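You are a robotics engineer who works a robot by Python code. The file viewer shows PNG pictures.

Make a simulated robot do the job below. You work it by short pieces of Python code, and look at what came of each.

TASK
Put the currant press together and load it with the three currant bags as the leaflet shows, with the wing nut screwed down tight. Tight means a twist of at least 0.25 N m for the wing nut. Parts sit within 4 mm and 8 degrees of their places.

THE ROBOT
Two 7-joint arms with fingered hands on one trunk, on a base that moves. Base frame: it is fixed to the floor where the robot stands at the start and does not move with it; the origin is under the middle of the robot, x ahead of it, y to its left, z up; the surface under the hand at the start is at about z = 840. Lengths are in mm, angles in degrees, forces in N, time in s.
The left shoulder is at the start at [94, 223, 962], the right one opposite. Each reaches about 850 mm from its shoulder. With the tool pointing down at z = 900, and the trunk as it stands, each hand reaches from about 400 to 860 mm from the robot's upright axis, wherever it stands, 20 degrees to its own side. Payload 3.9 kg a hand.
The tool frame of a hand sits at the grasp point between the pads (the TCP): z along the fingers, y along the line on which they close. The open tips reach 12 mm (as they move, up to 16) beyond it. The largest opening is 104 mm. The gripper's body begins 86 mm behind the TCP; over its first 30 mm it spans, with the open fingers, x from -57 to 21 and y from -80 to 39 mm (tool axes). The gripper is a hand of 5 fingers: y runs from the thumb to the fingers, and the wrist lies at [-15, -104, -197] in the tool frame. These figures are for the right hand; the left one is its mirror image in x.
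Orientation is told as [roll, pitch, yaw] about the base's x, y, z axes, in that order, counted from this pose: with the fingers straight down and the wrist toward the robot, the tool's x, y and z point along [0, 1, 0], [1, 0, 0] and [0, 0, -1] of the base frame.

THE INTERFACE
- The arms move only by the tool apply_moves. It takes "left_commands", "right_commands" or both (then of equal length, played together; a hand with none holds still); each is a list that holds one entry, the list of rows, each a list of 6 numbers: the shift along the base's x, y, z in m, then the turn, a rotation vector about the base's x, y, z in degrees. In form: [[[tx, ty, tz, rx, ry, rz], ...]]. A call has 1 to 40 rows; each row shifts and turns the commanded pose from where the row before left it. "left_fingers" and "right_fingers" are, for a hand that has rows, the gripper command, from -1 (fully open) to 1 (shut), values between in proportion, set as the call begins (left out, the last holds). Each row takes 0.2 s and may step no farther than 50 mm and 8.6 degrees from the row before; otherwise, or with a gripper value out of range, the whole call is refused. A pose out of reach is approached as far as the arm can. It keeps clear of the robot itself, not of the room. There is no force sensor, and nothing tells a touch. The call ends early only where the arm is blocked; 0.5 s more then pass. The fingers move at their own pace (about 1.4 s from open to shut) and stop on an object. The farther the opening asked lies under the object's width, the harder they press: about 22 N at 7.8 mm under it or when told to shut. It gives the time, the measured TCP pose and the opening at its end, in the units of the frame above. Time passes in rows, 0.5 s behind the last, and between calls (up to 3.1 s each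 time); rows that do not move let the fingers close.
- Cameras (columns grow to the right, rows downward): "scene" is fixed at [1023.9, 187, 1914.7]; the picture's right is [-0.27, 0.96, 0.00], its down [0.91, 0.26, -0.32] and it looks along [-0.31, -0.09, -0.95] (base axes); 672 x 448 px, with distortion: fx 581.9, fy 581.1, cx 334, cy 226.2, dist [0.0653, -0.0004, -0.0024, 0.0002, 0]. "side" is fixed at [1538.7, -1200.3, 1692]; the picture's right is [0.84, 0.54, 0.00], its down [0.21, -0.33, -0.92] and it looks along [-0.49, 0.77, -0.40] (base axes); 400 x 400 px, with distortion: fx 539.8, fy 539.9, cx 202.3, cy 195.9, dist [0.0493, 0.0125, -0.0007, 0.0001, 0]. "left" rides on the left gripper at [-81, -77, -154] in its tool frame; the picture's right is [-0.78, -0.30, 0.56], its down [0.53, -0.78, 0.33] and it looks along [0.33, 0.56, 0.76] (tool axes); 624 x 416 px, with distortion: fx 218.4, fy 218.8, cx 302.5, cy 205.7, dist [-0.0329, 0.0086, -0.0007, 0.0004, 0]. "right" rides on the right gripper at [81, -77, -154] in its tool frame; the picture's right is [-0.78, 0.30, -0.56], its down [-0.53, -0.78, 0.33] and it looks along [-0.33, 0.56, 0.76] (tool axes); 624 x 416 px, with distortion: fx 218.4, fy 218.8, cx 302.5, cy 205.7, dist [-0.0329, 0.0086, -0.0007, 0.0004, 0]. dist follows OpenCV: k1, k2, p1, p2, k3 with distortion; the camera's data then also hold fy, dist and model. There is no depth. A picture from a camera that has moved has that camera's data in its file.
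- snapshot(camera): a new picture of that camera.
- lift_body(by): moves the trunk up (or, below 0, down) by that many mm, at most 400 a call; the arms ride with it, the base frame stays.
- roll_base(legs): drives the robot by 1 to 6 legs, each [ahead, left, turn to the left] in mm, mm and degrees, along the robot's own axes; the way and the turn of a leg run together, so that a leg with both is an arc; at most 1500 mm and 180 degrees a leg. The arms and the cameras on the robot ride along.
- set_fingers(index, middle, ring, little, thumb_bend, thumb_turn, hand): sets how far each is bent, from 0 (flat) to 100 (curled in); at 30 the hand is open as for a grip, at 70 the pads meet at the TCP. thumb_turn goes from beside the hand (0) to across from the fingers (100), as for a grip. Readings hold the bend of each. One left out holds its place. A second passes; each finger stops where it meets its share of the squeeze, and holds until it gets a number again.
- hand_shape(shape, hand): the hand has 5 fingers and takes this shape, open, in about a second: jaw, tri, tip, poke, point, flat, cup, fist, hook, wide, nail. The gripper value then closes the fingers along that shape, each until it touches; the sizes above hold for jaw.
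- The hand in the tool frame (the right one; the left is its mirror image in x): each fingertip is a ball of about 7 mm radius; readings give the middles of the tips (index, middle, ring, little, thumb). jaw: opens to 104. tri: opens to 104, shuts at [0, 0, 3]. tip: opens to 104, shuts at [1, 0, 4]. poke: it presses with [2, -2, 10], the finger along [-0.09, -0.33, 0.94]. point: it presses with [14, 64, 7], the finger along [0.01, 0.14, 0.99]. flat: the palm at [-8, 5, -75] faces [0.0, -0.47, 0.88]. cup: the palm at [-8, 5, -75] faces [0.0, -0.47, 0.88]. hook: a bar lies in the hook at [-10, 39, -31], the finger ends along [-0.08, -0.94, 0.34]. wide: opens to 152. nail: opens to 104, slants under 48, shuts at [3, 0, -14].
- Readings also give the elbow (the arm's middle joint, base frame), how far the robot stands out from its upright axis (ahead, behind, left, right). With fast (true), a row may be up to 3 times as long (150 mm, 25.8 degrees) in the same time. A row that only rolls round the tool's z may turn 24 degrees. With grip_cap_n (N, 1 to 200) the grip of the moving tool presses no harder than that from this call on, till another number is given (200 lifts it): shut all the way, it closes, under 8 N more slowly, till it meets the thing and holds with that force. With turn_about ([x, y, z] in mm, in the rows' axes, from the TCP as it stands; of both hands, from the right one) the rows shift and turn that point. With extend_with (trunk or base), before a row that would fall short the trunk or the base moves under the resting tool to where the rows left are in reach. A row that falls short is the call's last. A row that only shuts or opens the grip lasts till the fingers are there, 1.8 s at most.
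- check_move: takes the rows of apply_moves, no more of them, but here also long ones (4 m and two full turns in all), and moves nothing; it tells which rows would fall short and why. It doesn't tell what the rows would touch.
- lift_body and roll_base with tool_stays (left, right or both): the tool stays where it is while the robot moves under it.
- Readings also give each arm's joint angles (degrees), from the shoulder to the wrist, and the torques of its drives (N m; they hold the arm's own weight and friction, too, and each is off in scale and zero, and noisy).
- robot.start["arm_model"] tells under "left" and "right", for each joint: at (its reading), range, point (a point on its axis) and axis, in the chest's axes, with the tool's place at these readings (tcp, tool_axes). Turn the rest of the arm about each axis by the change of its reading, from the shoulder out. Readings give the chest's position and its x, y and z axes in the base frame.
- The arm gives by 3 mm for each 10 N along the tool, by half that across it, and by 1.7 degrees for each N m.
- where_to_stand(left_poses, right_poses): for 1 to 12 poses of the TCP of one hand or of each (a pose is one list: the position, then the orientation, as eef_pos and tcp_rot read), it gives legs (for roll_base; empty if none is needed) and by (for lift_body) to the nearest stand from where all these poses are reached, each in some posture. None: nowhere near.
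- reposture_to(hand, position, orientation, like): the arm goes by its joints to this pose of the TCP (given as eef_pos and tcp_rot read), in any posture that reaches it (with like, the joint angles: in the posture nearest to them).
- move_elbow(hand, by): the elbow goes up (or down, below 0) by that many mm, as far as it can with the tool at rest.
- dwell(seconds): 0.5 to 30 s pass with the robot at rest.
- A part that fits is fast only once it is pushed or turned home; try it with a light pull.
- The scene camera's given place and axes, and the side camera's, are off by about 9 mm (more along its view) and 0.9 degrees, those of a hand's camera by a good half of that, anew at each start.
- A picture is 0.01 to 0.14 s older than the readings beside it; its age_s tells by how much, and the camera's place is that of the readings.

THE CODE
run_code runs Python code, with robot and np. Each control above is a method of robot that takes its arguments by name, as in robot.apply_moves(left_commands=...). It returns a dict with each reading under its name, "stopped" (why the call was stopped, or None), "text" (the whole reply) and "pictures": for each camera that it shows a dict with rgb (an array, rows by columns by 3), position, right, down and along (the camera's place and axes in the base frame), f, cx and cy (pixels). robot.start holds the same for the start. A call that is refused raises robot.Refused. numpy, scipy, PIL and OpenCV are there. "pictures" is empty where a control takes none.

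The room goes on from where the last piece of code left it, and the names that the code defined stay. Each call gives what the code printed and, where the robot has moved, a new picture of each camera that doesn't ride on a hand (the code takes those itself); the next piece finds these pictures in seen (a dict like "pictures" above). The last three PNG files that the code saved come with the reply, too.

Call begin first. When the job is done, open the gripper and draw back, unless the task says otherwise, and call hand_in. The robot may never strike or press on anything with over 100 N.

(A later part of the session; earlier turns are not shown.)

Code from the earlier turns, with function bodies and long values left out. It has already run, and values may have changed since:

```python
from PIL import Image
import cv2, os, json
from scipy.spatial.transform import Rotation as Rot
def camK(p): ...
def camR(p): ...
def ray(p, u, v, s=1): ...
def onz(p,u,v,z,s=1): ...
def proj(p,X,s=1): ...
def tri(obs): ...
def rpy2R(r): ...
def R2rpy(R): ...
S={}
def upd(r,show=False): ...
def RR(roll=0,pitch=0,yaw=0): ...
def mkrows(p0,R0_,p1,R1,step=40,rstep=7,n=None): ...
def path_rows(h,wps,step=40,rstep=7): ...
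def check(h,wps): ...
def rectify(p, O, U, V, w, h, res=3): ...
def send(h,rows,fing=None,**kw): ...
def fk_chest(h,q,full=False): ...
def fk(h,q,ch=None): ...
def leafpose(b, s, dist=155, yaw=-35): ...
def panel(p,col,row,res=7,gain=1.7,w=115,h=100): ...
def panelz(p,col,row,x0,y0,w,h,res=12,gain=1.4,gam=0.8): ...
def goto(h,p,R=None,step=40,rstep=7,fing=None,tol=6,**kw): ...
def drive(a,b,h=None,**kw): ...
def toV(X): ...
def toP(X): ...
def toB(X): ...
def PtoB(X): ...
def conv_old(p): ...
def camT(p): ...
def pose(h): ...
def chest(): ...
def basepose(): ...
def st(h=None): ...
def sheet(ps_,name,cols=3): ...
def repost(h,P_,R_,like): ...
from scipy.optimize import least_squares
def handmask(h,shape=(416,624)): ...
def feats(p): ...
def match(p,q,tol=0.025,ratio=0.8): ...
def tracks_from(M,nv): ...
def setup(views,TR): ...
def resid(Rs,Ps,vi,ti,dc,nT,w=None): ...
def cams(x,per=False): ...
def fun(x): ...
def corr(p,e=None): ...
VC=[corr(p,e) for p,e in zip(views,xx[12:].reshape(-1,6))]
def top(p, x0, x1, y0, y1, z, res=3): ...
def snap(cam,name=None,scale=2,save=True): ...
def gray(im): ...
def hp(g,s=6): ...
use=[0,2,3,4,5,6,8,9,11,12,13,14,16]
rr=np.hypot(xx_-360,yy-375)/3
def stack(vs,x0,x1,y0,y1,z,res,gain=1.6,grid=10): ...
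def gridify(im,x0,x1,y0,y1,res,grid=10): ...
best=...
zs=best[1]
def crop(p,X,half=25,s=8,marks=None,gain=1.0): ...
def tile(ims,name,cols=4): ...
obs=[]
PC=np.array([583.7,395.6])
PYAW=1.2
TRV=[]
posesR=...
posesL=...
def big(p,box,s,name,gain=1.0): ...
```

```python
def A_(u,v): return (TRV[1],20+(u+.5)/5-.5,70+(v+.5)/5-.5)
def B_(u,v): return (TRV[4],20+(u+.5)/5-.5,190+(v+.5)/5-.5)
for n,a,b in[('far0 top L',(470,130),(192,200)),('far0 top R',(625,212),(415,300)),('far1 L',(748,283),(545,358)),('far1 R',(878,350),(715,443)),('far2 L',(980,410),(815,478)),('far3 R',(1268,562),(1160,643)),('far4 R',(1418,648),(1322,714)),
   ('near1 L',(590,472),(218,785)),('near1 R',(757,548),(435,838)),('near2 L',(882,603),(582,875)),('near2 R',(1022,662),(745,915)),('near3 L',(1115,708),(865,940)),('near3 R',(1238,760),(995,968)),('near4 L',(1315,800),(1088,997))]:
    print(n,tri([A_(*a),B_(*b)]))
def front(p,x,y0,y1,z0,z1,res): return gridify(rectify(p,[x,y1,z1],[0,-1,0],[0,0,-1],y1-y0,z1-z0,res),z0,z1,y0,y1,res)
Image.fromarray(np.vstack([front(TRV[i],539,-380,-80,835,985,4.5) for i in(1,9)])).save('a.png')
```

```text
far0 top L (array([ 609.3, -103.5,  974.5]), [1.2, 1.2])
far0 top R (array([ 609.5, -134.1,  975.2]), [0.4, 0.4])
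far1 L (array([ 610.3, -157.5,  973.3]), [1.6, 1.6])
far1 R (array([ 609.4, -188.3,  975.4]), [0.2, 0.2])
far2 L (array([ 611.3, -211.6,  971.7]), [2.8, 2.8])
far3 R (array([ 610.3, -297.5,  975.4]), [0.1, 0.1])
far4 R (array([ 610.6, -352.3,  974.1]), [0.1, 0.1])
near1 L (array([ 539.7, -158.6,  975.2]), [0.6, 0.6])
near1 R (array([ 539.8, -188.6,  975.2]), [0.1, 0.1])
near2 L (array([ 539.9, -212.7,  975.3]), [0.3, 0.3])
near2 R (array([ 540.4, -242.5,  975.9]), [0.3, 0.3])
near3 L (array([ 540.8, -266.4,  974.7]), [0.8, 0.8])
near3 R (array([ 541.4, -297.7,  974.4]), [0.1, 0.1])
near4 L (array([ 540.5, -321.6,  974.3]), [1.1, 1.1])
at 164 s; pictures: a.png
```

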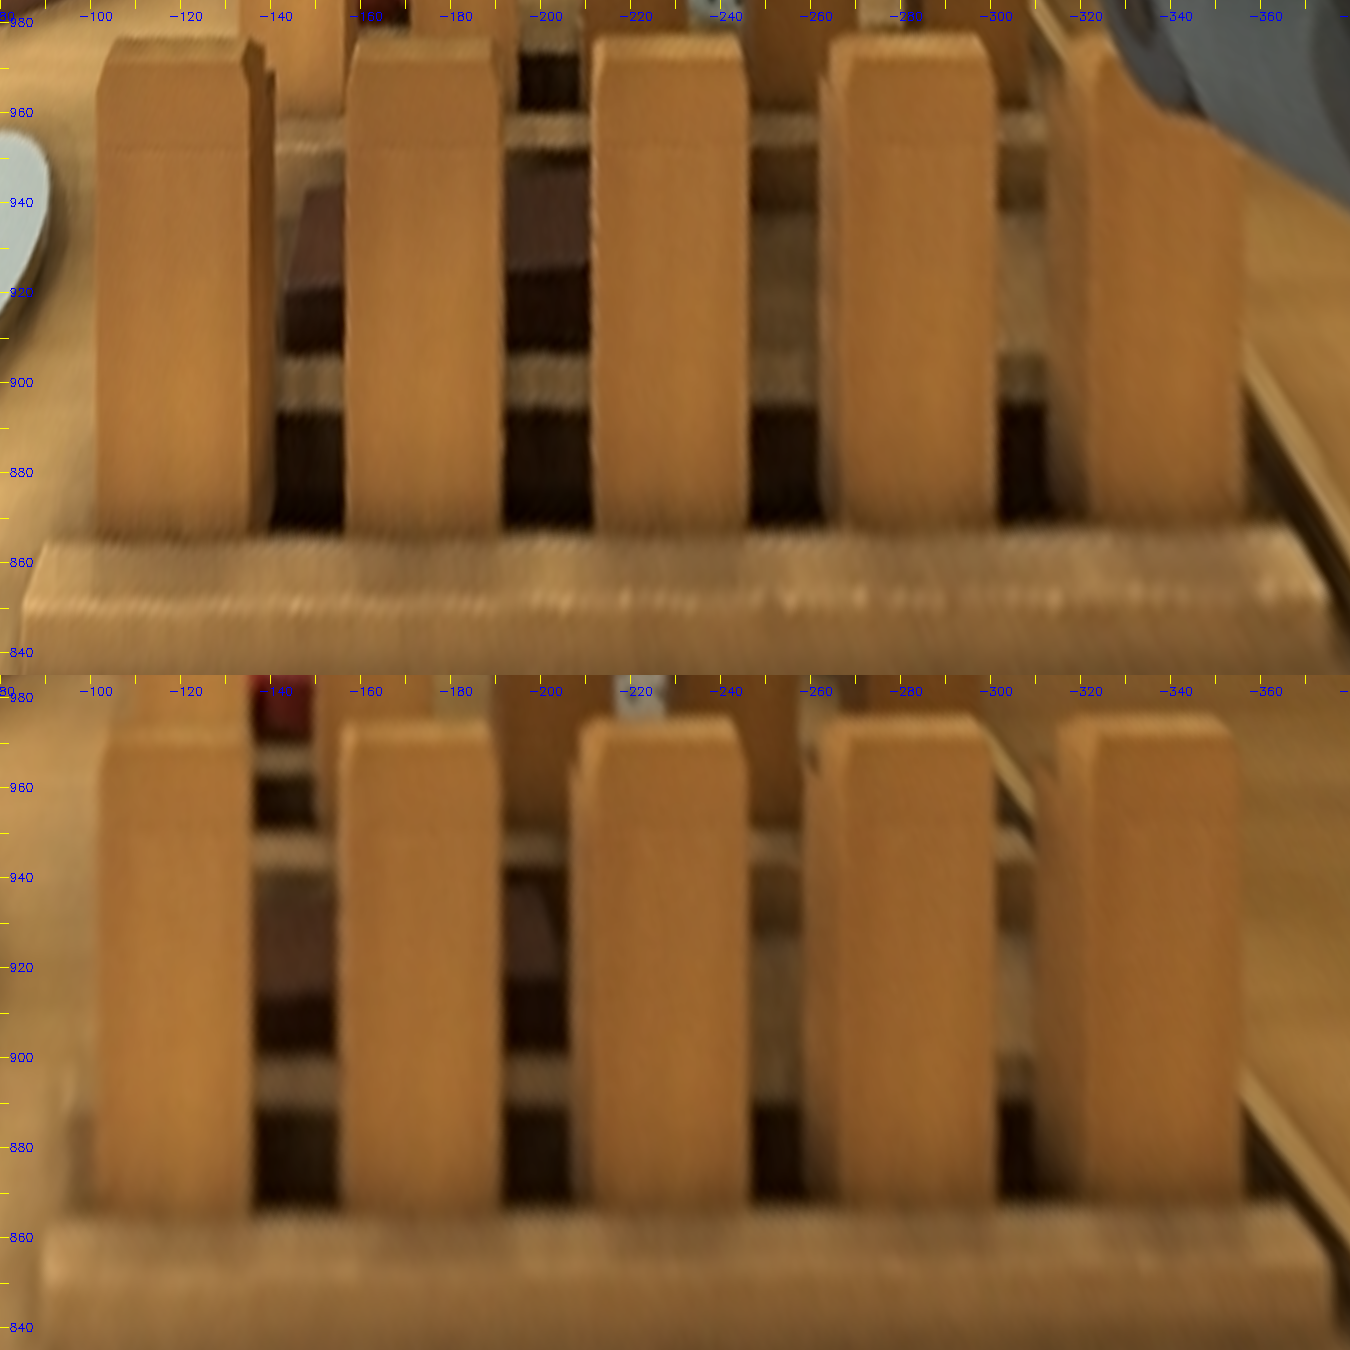

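```python
CAMT={'right':np.array([81,-77,-154.]),'left':np.array([-81,-77,-154.])}
def lookpose(h,target,dist,az,el,v=(0.133,0.412,0.901),roll=0):
    v=np.array(v,float); v=v/np.linalg.norm(v)
    if h=='left': v=v*[-1,1,1]
    d=np.array([np.cos(np.radians(el))*np.cos(np.radians(az)),np.cos(np.radians(el))*np.sin(np.radians(az)),-np.sin(np.radians(el))])
    s=least_squares(lambda a:RR(roll,a[0],a[1])@v-d,[-(90-el-24),az]); R=RR(roll,*s.x)
    return np.array(target,float)-dist*d-R@CAMT[h],R
goto('left',[520,250,1250],RR(0,-20,-30))
goto('right',[520,-170,1200],RR(0,0,0))
r=upd(robot.hand_shape(shape='tri',hand='right')); print(S['right_bend'],S['right_fingertips'],S['right_opening'])
Pl,Rl=lookpose('left',[500,-170,1260],300,-90,5); print(Pl,R2rpy(Rl))
goto('left',Pl+[0,60,0],Rl); goto('left',Pl,Rl)
ims=[]
def grip(h,val,**kw):
    r=send(h,[[0.]*6],val,**kw); return r
def profile(p,h,res=3.2):
    P_,R_=pose(h); O=P_+R_@np.array([0,100,-170.])
    im=rectify(p,O,-R_[:,1],R_[:,2],220,200,res)
    for yy_ in range(-100,101,20): cv2.line(im,(int((100-yy_)*res),0),(int((100-yy_)*res),im.shape[0]),(0,255,255) if yy_==0 else (0,120,120),1); cv2.putText(im,str(yy_),(int((100-yy_)*res)+2,12),0,0.4,(0,0,255),1)
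    for zz in range(-160,30,20): cv2.line(im,(0,int((zz+170)*res)),(im.shape[1],int((zz+170)*res)),(0,255,255) if zz==0 else (0,120,120),1); cv2.putText(im,str(zz),(2,int((zz+170)*res)-2),0,0.4,(0,0,255),1)
    return im
for g in(-1,0.3,0.75):
    grip('right',g); upd(robot.dwell(seconds=0.5)); print(g,S['right_opening'],S['right_bend'],S['right_fingertips'])
    q=snap('left','hand'); ims.append(profile(q,'right',2.8))
tile(ims,'prof.png',3); st()
```

```text
[34.0, 32.0, 97.0, 97.0, 35.0, 99.0] [[9.2, 54.5, 3.3], [-8.2, 56.5, 3.4], [-25.0, -9.0, -58.9], [-36.9, -9.0, -63.3], [2.3, -54.6, 2.0]] 93.5
[ 603.2  -30.7 1277. ] [  0.  -60.4 -82.3]
-1 95.9 [30.0, 30.0, 95.0, 96.0, 34.0, 97.0] [[9.2, 59.3, 2.7], [-8.4, 58.9, 3.7], [-24.9, -7.1, -55.9], [-37.1, -8.7, -62.2], [0.2, -60.2, 0.8]]
0.3 36.5 [56.0, 56.0, 95.0, 96.0, 55.0, 100.0] [[8.6, 25.3, 4.4], [-9.3, 25.1, 4.3], [-24.9, -7.1, -55.9], [-37.1, -8.7, -62.2], [-0.2, -26.2, 2.3]]
0.75 12.3 [64.0, 65.0, 95.0, 96.0, 65.0, 100.0] [[9.2, 14.2, 3.8], [-8.9, 14.4, 3.4], [-25.2, -7.4, -54.6], [-36.6, -8.5, -60.6], [0.0, -14.4, 3.1]]
left pos [ 604.   -33.1 1275.4] rot [ -0.3 -60.7 -82.1] open 96.0 q [67.9, 19.4, -44.3, 77.9, 127.1, -44.5, -55.8] elb [ 372.4  356.8 1144.1]
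right pos [ 521.7 -169.  1198.4] rot [-0.1 -0.1  0.1] open 12.3 q [90.0, 50.5, -60.5, 116.5, 68.9, -99.3, 58.3] elb [ 304.7 -427.8 1259.8]
base [66.6 35.8  0.4] trunk [-364.0, 27.0] t 182.5
at 182 s; pictures: scene, side, hand.png, prof.png
```

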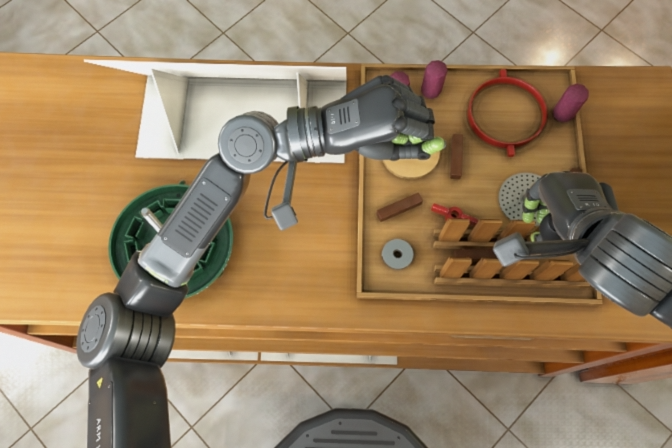

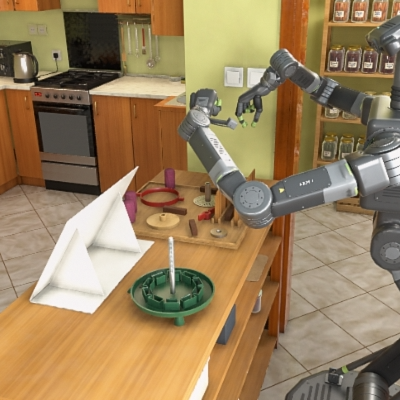

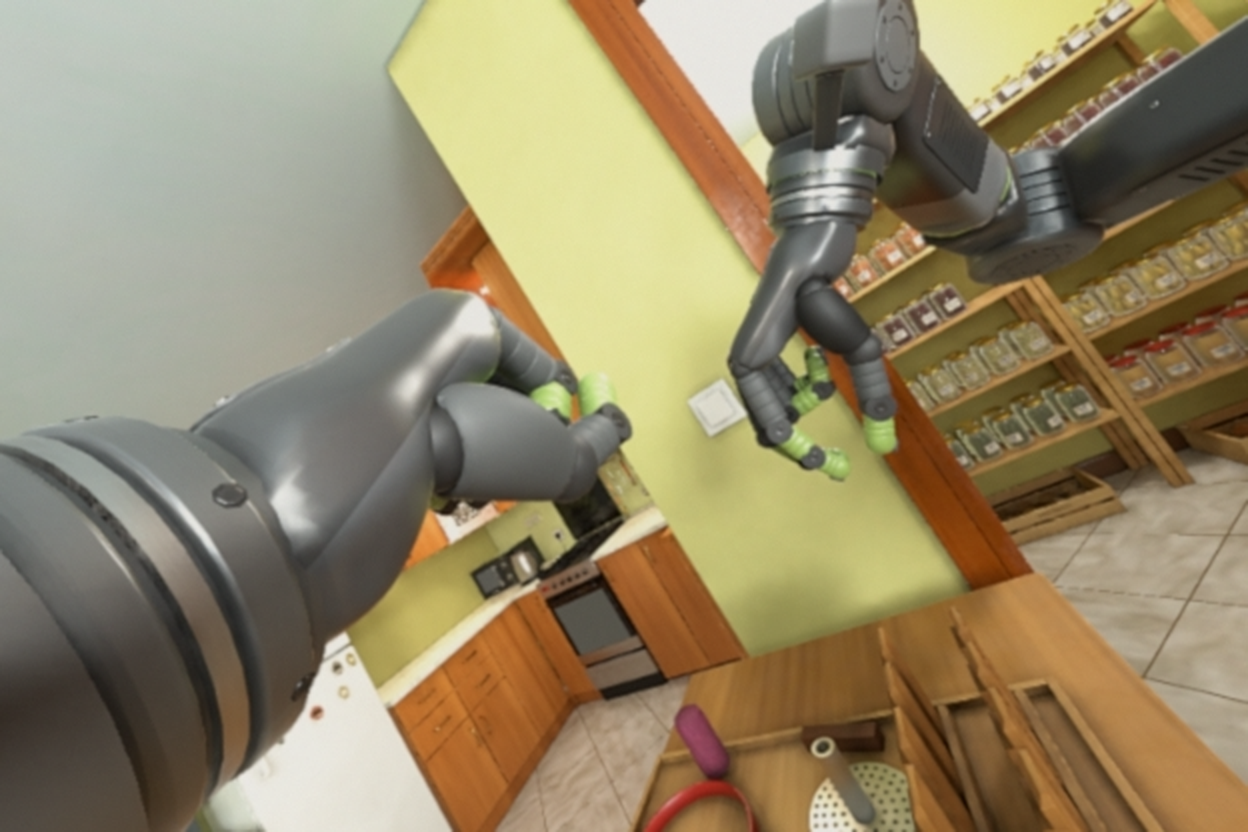

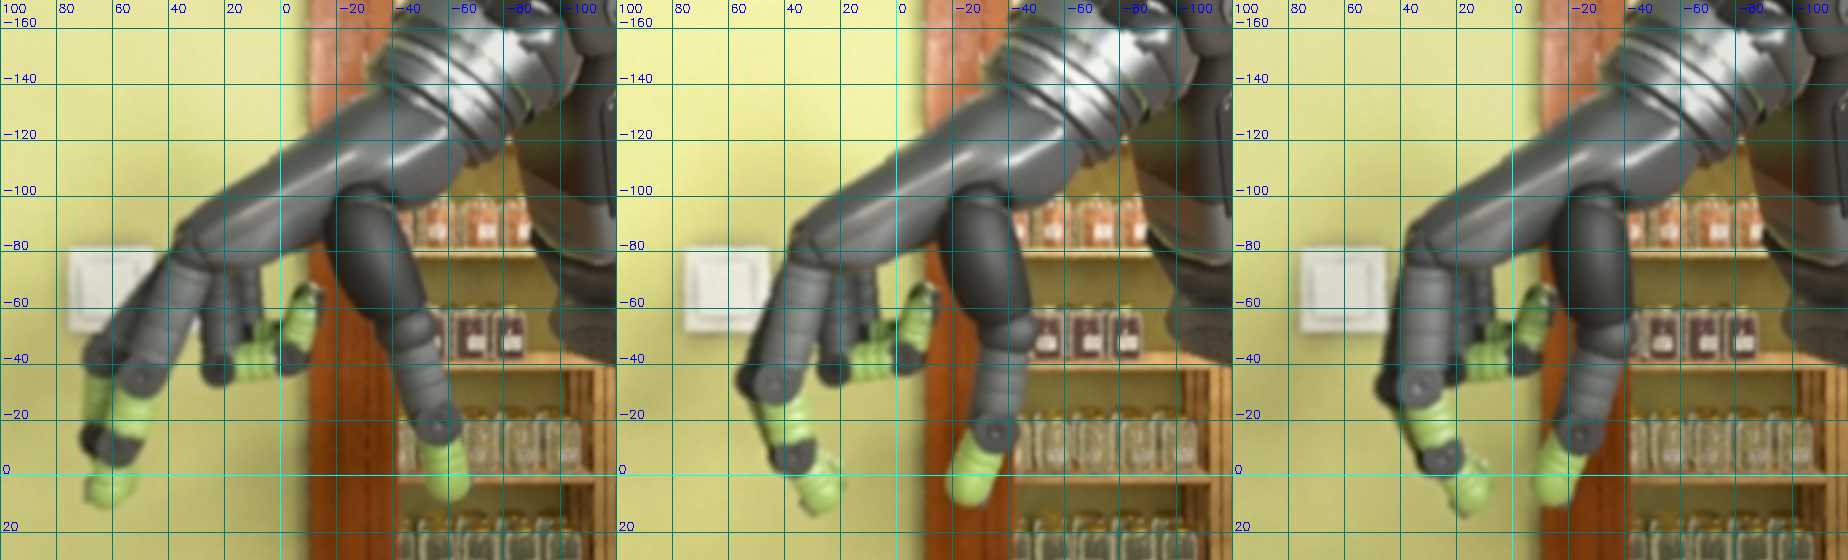

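```python
goto('left',[520,300,1280],RR(0,-25,-30))
goto('right',[480,-170,1200],RR(0,0,0))
drive(140,290,0)
upd(robot.lift_body(by=25)); st(); print(chest()[0])
def sock(k):
    th=PYAW+36*k; return np.array([PC[0]+69*np.cos(np.radians(th)),PC[1]+69*np.sin(np.radians(th))]),th
def yaw_wps(p0,p1,y0,y1,n=4):
    return [(np.array(p0)+(np.array(p1)-np.array(p0))*t,RR(0,0,y0+(y1-y0)*t)) for t in np.linspace(0,1,n+1)[1:]]
for k in range(-4,7):
    c,th=sock(k)
    t=check('right',[([560,-100,1120],RR())]+yaw_wps([560,-100,1120],[*c,1120],0,th)+[([*c,970],RR(0,0,th))])
    print(k,t.split('right fingertips')[0])
for x_ in(546,616):
    print(check('right',[([x_,-339,1100],RR()),([x_,-339,946],RR())]).split('right fingertips')[0])
```

```text
base [141.2 293.7   0.3]
left pos [ 592.5  560.5 1309.2] rot [  0.1 -25.2 -30.4] open 96.0 q [70.5, 68.7, -31.1, 115.4, 86.5, -69.2, 13.8] elb [ 274.6  818.4 1247.2]
right pos [ 553.5   86.9 1225.4] rot [-0.1  0.   0. ] open 12.3 q [78.1, 47.7, -42.9, 123.9, 66.8, -111.6, 58.5] elb [ 377.  -164.  1240.1]
base [141.2 293.6   0.3] trunk [-388.0, 4.0] t 190.7
[ 109.9  294.9 1275.1]
-4 right hand would fall short: row 5, 6 (row 5: the arm would meet the robot's body; short by 66.0 mm and 21.0 degrees; another posture of the arm reaches the last pose; with extend_with the robot looks for a place from which the rows are in reach)

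-3 every row is in reach

-2 every row is in reach

-1 every row is in reach

0 every row is in reach

1 every row is in reach

2 every row is in reach

3 every row is in reach

4 every row is in reach

5 every row is in reach

6 every row is in reach

every row is in reach

every row is in reach
at 191 s; pictures: scene, side
```

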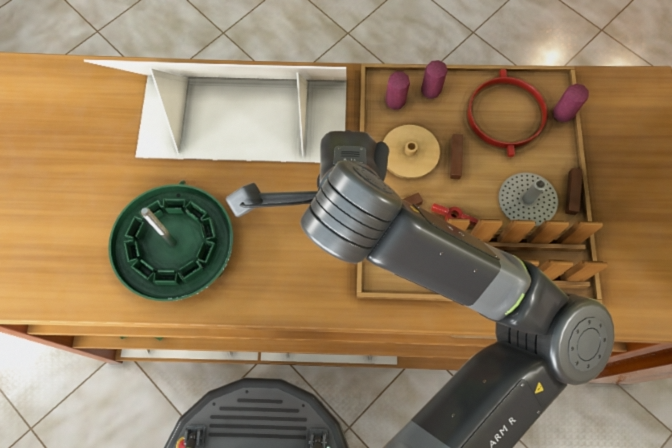

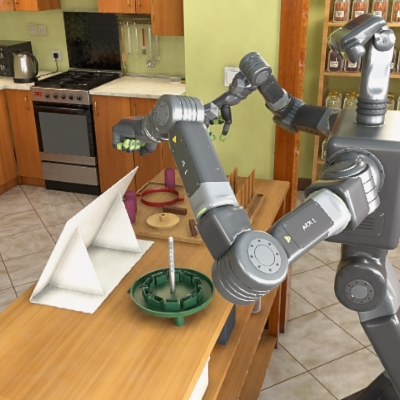

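```python
goto('left',[520,680,1280],RR(0,-15,-20))
CV=[]
goto('right',[600,250,1100],RR())
for P_,r_ in [([610,255,935],(0,0,0)),([670,290,950],(0,0,25)),([560,250,960],(0,0,-15)),([690,380,1000],(0,0,70))]:
    goto('right',P_,RR(*r_)); upd(robot.dwell(seconds=0.5)); CV.append(snap('right',None,save=False))
goto('right',[660,330,1100],RR(0,0,40))
big(CV[0],(0,60,300,330),5,'a.png',1.6)
Image.fromarray(stack(CV,490,680,300,490,897.5,7)).save('top.png')
```

```text
at 205 s; pictures: scene, side, a.png, top.png
```

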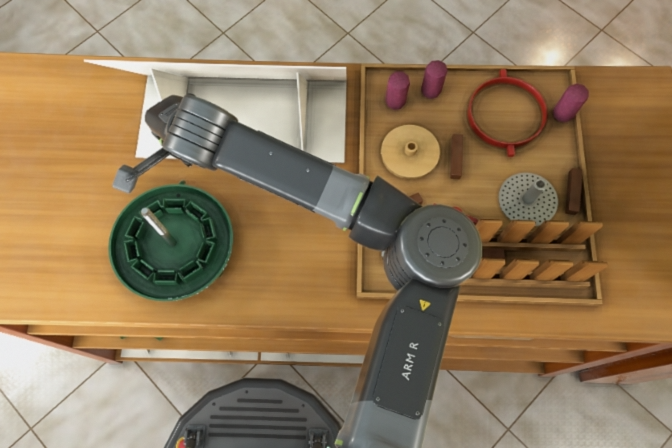

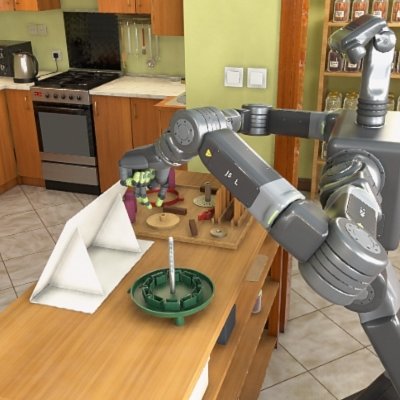

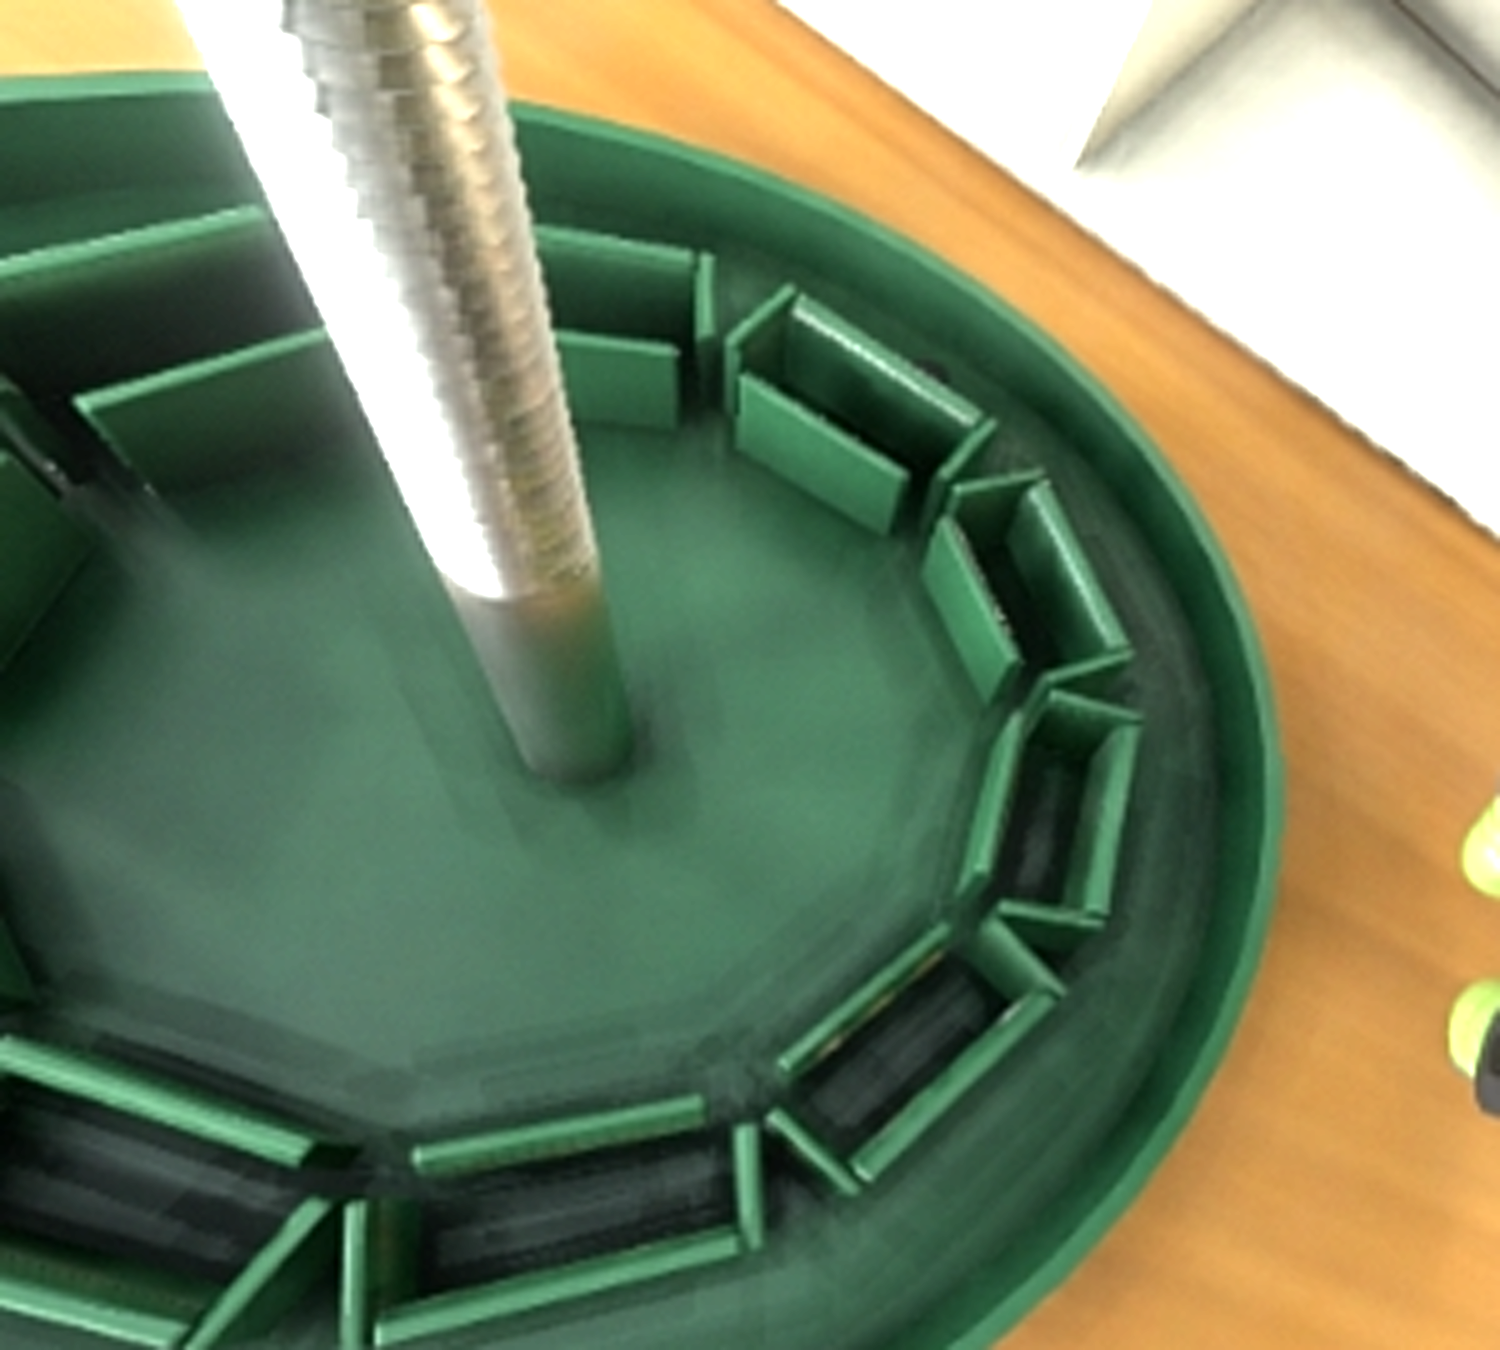

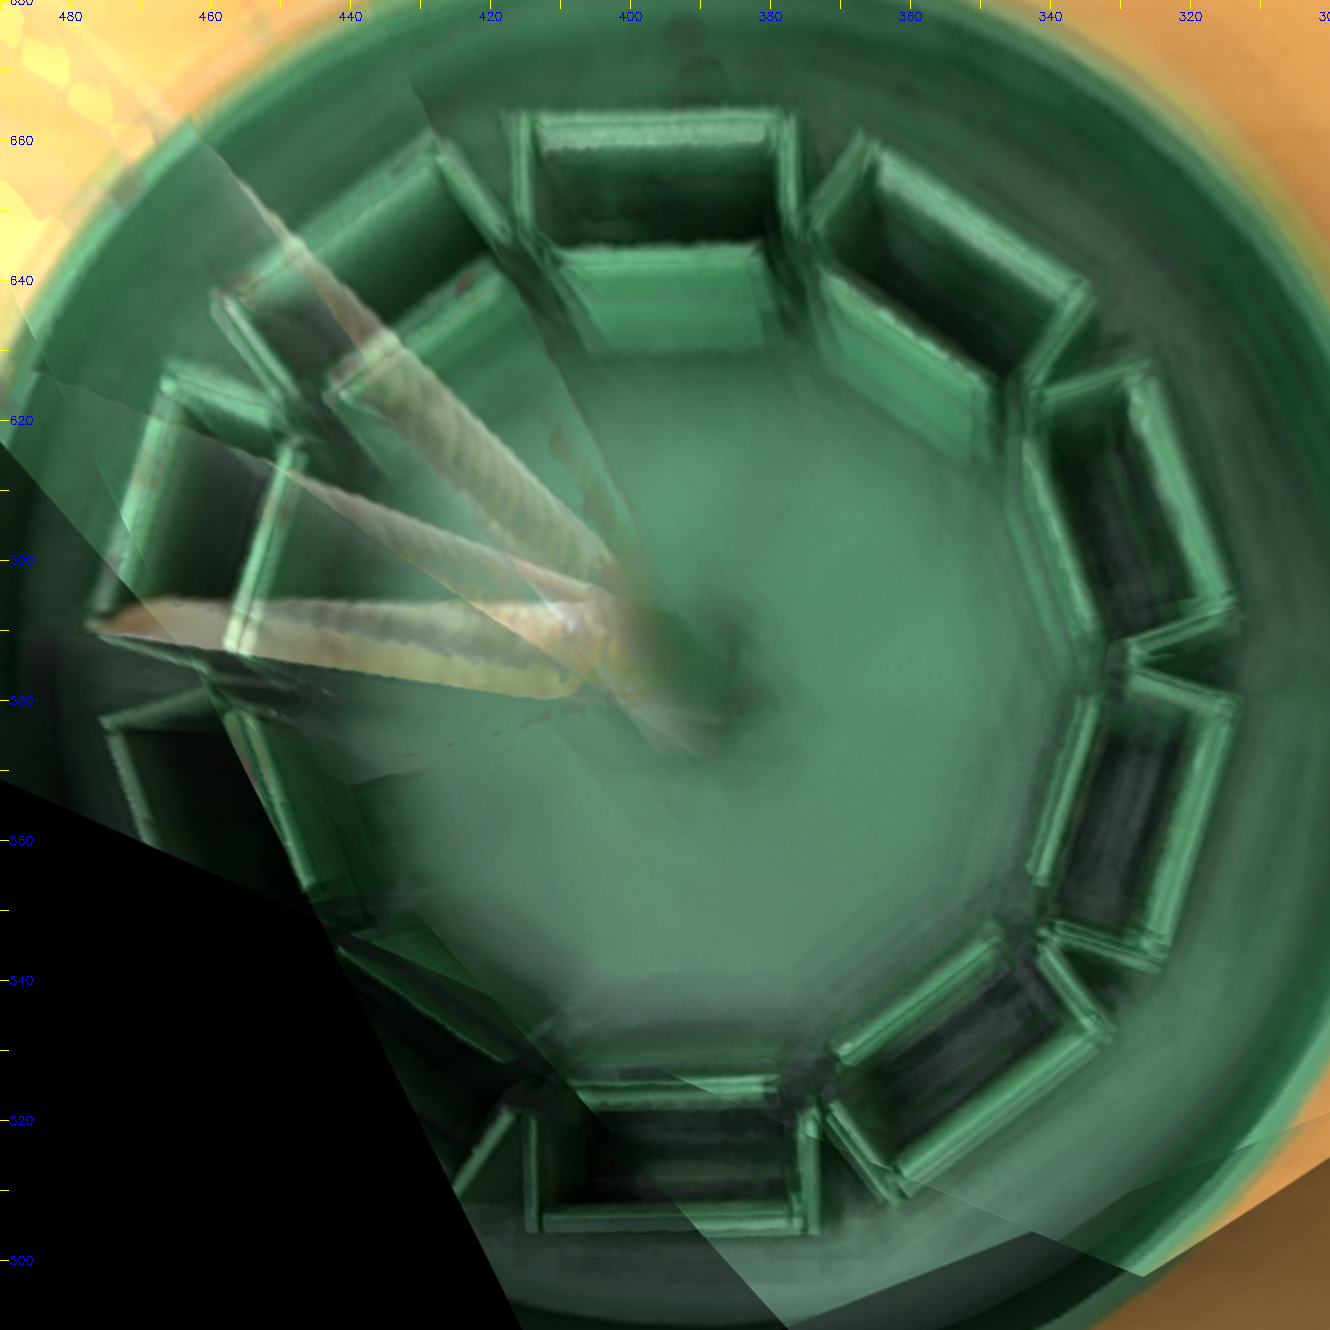

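```python
def settle(h,p,R,n=2,tol=0.6,**kw):
    for i in range(n):
        p1,R1=pose(h)
        if np.linalg.norm(p1-p)<tol and np.degrees(Rot.from_matrix(R1@R.T).magnitude())<0.25: break
        goto(h,p,R,**kw)
    p1,R1=pose(h); return p1-p, Rot.from_matrix(R1@R.T).as_rotvec(degrees=True)
SW,ST,SL=34.,14.,127.
def stave_lines(c,R,top=None):
    # c: bottom centre; R columns: width, outward, up
    def Q(x,y,z): return np.array(c)+R@np.array([x,y,z])
    w,t=SW/2,ST/2; L=SL-22
    L_=[[Q(-w,-t,0),Q(w,-t,0),Q(w,t,0),Q(-w,t,0),Q(-w,-t,0)],[Q(-w,-t,L),Q(w,-t,L),Q(w,t,L),Q(-w,t,L),Q(-w,-t,L)],[Q(-15,-t,SL),Q(15,-t,SL)]]
    for sx in(-w,w):
        for sy in(-t,t): L_.append([Q(sx,sy,0),Q(sx,sy,L)])
    return [dense(l) for l in L_]
def dense(l,n=6):
    l=np.array(l,float); return np.vstack([np.linspace(l[i],l[i+1],n) for i in range(len(l)-1)])
def Rst(th): 
    c,s=np.cos(np.radians(th)),np.sin(np.radians(th)); return np.array([[s,-c,0],[c,s,0],[0,0,1.]]).T
RACK=[(x_,y_) for x_ in(546.5,616.5) for y_ in(-338.7,-283.7,-228.7,-173.7,-118.5)]
goto('right',[560,0,1120],RR(),fing=0.45)
goto('right',[546.5,-338.7,1060],RR())
goto('right',[546.5,-338.7,1000],RR())
print(settle('right',np.array([546.5,-338.7,1000]),RR())); st('right'); print(S['right_fingertips'])
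q=snap('right','pre',save=False)
mk=[l for i in range(10) for l in stave_lines([*RACK[i],847],Rst(0))]
tile([crop(q,[560,-300,930],half=100,s=4.5.__int__(),marks=mk,gain=1.4),crop(q,[560,-300,930],half=100,s=4,gain=1.4)],'a.png',2)
```

```text
(array([-0.4, -1.2,  1.6]), array([-0.4, -0. ,  0.2]))
right pos [ 546.1 -339.9 1001.6] rot [-0.4  0.   0.2] open 26.6 q [67.1, 91.3, -81.8, 76.3, 107.8, -40.7, -23.3] elb [ 164.3 -259.1 1272.9]
base [141.2 293.6   0.3] trunk [-387.0, 4.0] t 212.7
[[9.4, 20.7, 4.8], [-9.2, 21.7, 4.0], [-25.2, -7.4, -54.6], [-36.6, -8.5, -60.6], [0.2, -20.9, 3.6]]
at 213 s; pictures: scene, side, a.png
```

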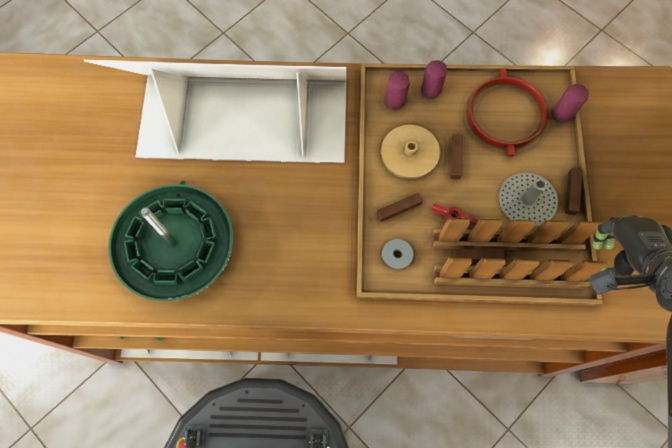

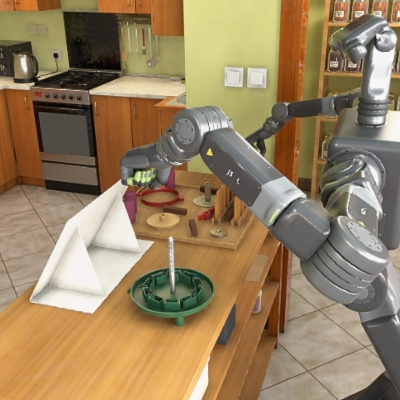

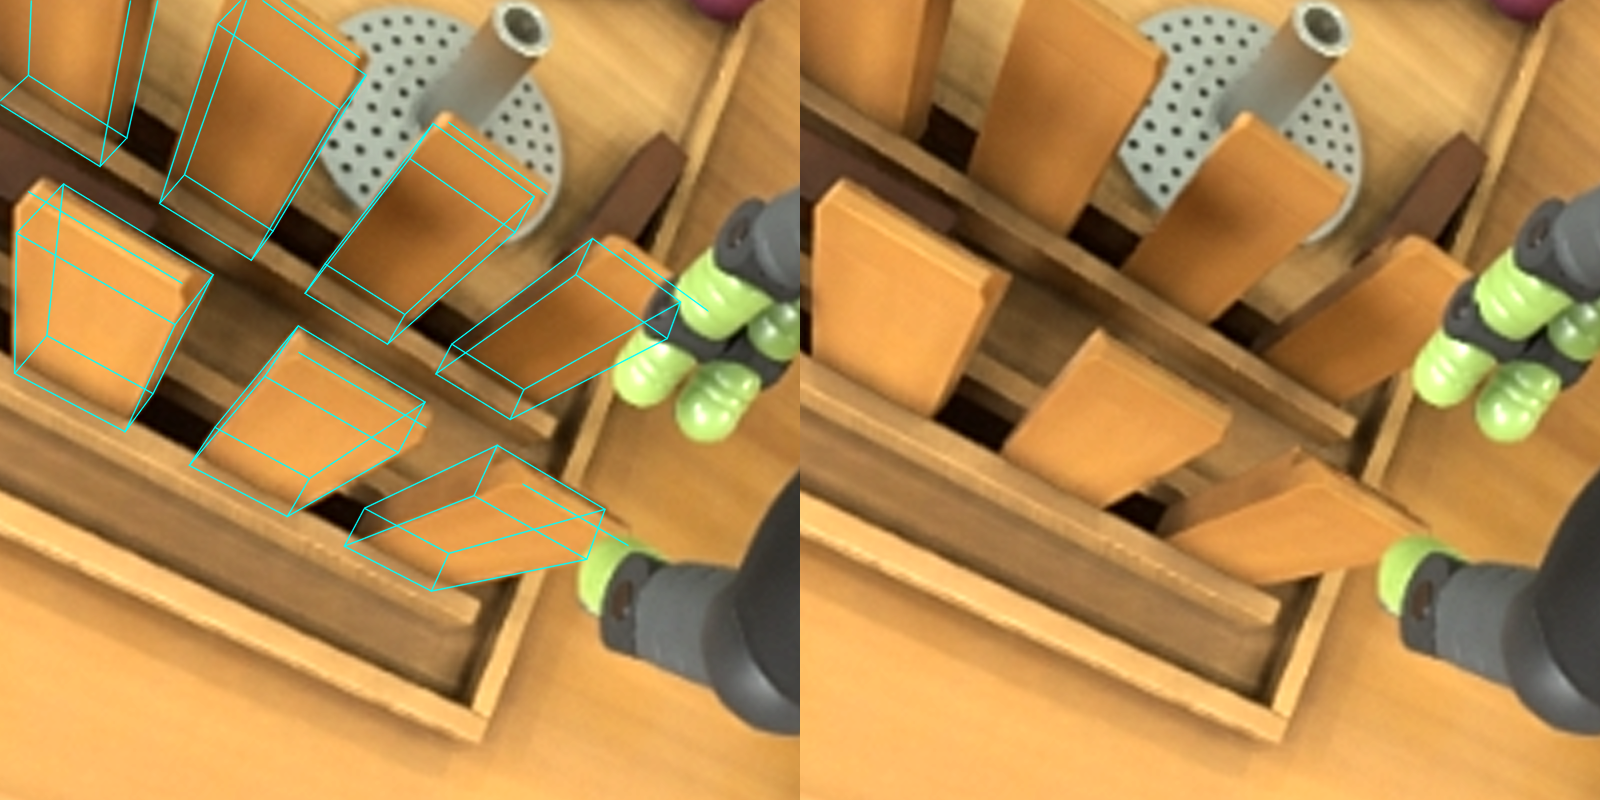

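```python
def rel(h,d,rv=(0,0,0),n=1,**kw): return send(h,[list(map(float,np.r_[toB(d)/1000/n,toB(rv)/n]))]*n,**kw)
EX=[snap('right',None,save=False)]; cum=np.zeros(3); cums=[cum.copy()]
for d in [(0,0,0),(0,0,0),(0,1,0),(0,1,0),(0,1,0),(0,-1,0),(0,-1,0),(1,0,0),(1,0,0),(-2,0,0),(0,0,5),(0,0,-5),(0,0,0)]:
    rel('right',d); cum=cum+d; cums.append(cum.copy()); EX.append(snap('right',None,save=False))
# true motion from pictures: track points with depth from the first pose
g0=cv2.cvtColor(EX[0]['rgb'],cv2.COLOR_RGB2GRAY)
feats(EX[0])
Mm={}
refv=[EX[0]]+[TRV[i] for i in(0,1,2,4,6)]
obsd={}
for j in range(1,len(refv)):
    for a,b in match(EX[0],refv[j],tol=0.01): obsd.setdefault(a,[]).append((refv[j],*refv[j]['kp'][b]))
P3=[];U=[]
for a,o in obsd.items():
    X,e=tri([(EX[0],*EX[0]['kp'][a])]+o); dd=np.linalg.norm(X-EX[0]['position'])
    if max(e)<dd*0.005 and dd>100 and (X-EX[0]['position'])@EX[0]['along']>0: 
        P3.append(EX[0]['position']+dd*ray(EX[0],*EX[0]['kp'][a])); U.append(EX[0]['kp'][a])
P3=np.array(P3);U=np.array(U,np.float32); print(len(P3),(np.linalg.norm(P3-EX[0]['position'],axis=1)<500).sum())
T0=EX[0]['tcp'][0]
for p_,c_ in zip(EX,cums):
    U1,ok,_=cv2.calcOpticalFlowPyrLK(g0,cv2.cvtColor(p_['rgb'],cv2.COLOR_RGB2GRAY),U.reshape(-1,1,2),None,winSize=(11,11)); ok=ok.ravel()>0
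    def f(x):
        Xc=Rot.from_rotvec(-np.radians(x[3:])).apply(P3-T0-x[:3])+T0
        return (proj(EX[0],Xc)-U1.reshape(-1,2))[ok].ravel()
    s=least_squares(f,np.zeros(6),loss='soft_l1',f_scale=0.1)
    print(c_,'true',np.round(s.x,2).tolist(),'read',p_['tcp'][0]-T0,Rot.from_matrix(p_['tcp'][1]@EX[0]['tcp'][1].T).as_rotvec(degrees=True))
```

```text
629 131
[0. 0. 0.] true [-0.01, 0.0, 0.03, 0.0, -0.0, -0.0] read [0. 0. 0.] [0. 0. 0.]
[0. 0. 0.] true [0.01, -0.47, -0.23, 0.04, -0.03, -0.01] read [ 0.1 -0.   0. ] [0. 0. 0.]
[0. 0. 0.] true [0.12, -0.26, -0.15, 0.04, -0.02, 0.01] read [ 0.1  0.2 -0.1] [0. 0. 0.]
[0. 1. 0.] true [0.08, -0.24, -0.34, 0.05, -0.03, 0.01] read [ 0.3  0.3 -0.1] [0. 0. 0.]
[0. 2. 0.] true [0.36, 1.94, -0.09, 0.06, -0.01, 0.06] read [-0.4  1.7 -0.3] [-0.  -0.   0.1]
[0. 3. 0.] true [0.61, 2.77, -1.18, 0.05, 0.02, 0.01] read [ 0.5  2.4 -2.2] [0. 0. 0.]
[0. 2. 0.] true [0.45, 2.27, -1.16, 0.08, -0.05, 0.03] read [ 0.2  2.1 -1.8] [0. 0. 0.]
[0. 1. 0.] true [0.55, 0.99, -0.56, 0.03, -0.01, -0.02] read [ 0.8  0.6 -1.4] [0. 0. 0.]
[1. 1. 0.] true [0.86, 1.06, 0.35, -0.0, 0.03, 0.0] read [ 0.9  0.8 -1.4] [0. 0. 0.]
[2. 1. 0.] true [2.23, 0.64, -1.31, 0.05, -0.01, 0.01] read [ 1.8 -0.1 -1.5] [0. 0. 0.]
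[0. 1. 0.] true [0.67, 1.3, -0.73, 0.06, -0.02, 0.03] read [ 1.6  0.7 -0.8] [0. 0. 0.]
[0. 1. 5.] true [0.46, 1.01, 1.77, 0.16, -0.18, 0.02] read [-0.9  2.   4.2] [0. 0. 0.]
[0. 1. 0.] true [0.62, 1.84, -0.52, 0.05, -0.02, 0.02] read [ 0.1  2.8 -1.8] [0. 0. 0.]
[0. 1. 0.] true [0.69, 1.92, -0.56, 0.03, 0.02, 0.03] read [ 0.1  2.8 -1.9] [0. 0. 0.]
at 219 s; pictures: scene, side
```

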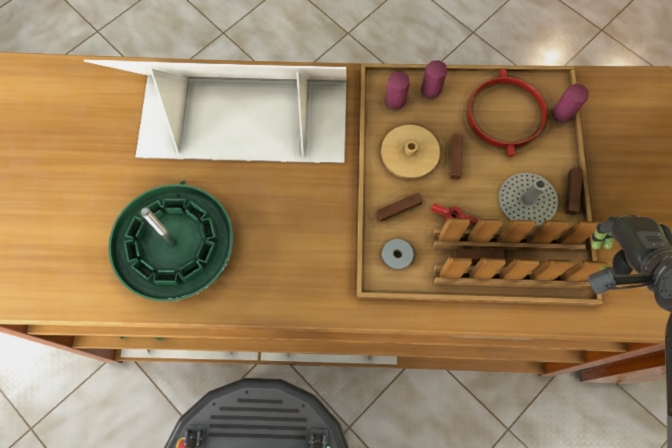

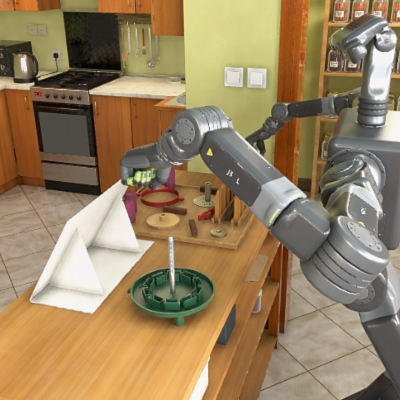

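```python
goto('right',[546,-338.7,946],RR(),step=15)
upd(robot.dwell(seconds=0.5)); st('right'); q0=snap('right',None,save=False)
grip('right',1.0,grip_cap_n=22); upd(robot.dwell(seconds=0.5)); st('right'); print(S['right_fingertips'],S['right_bend'])
q1=snap('right',None,save=False); PG=pose('right')
rel('right',[0,0,30],n=4); rel('right',[0,0,90],n=4); st('right'); print(S['right_fingertips'])
q2=snap('right',None,save=False)
def held(p,off=(0,0,0)):
    P_,R_=p['tcp']; Rs=R_@np.diag([-1,1,-1.]); return P_+R_@(np.array([0,0,99.])+off),Rs
tile([crop(q,q['tcp'][0]+[0,0,-30],half=60,s=5,gain=1.3,marks=stave_lines(*held(q)) if i==2 else None) for i,q in enumerate((q0,q1,q2))],'a.png',3)
```

```text
right pos [ 545.4 -339.   946.7] rot [0.1 0.  0.3] open 26.6 q [61.3, 87.9, -85.2, 72.4, 115.7, -32.8, -29.9] elb [ 178.  -257.4 1257.7]
base [141.2 293.6   0.3] trunk [-387.0, 4.0] t 220.4
right pos [ 545.5 -339.   946.8] rot [0.2 0.  0.2] open 6.0 q [61.3, 87.9, -85.2, 72.4, 115.8, -32.7, -29.9] elb [ 178.  -257.4 1257.7]
base [141.2 293.6   0.3] trunk [-387.0, 4.0] t 222.1
[[7.7, 9.0, 3.2], [-8.0, 10.0, 4.0], [-25.2, -8.0, -61.6], [-36.6, -8.3, -67.2], [0.3, -13.8, 2.9]] [68.0, 68.0, 99.0, 100.0, 65.0, 100.0]
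right pos [ 545.5 -341.4 1065.6] rot [0.1 0.  0.2] open 6.0 q [69.4, 93.0, -72.6, 77.5, 103.6, -51.8, -19.7] elb [ 153.7 -260.4 1278.6]
base [141.2 293.6   0.3] trunk [-387.0, 4.0] t 224.6
[[3.9, 10.4, 4.1], [-9.3, 9.4, 3.5], [-25.4, -4.7, -65.0], [-36.9, -5.5, -70.1], [1.0, -13.5, 2.6]]
at 225 s; pictures: scene, side, a.png
```

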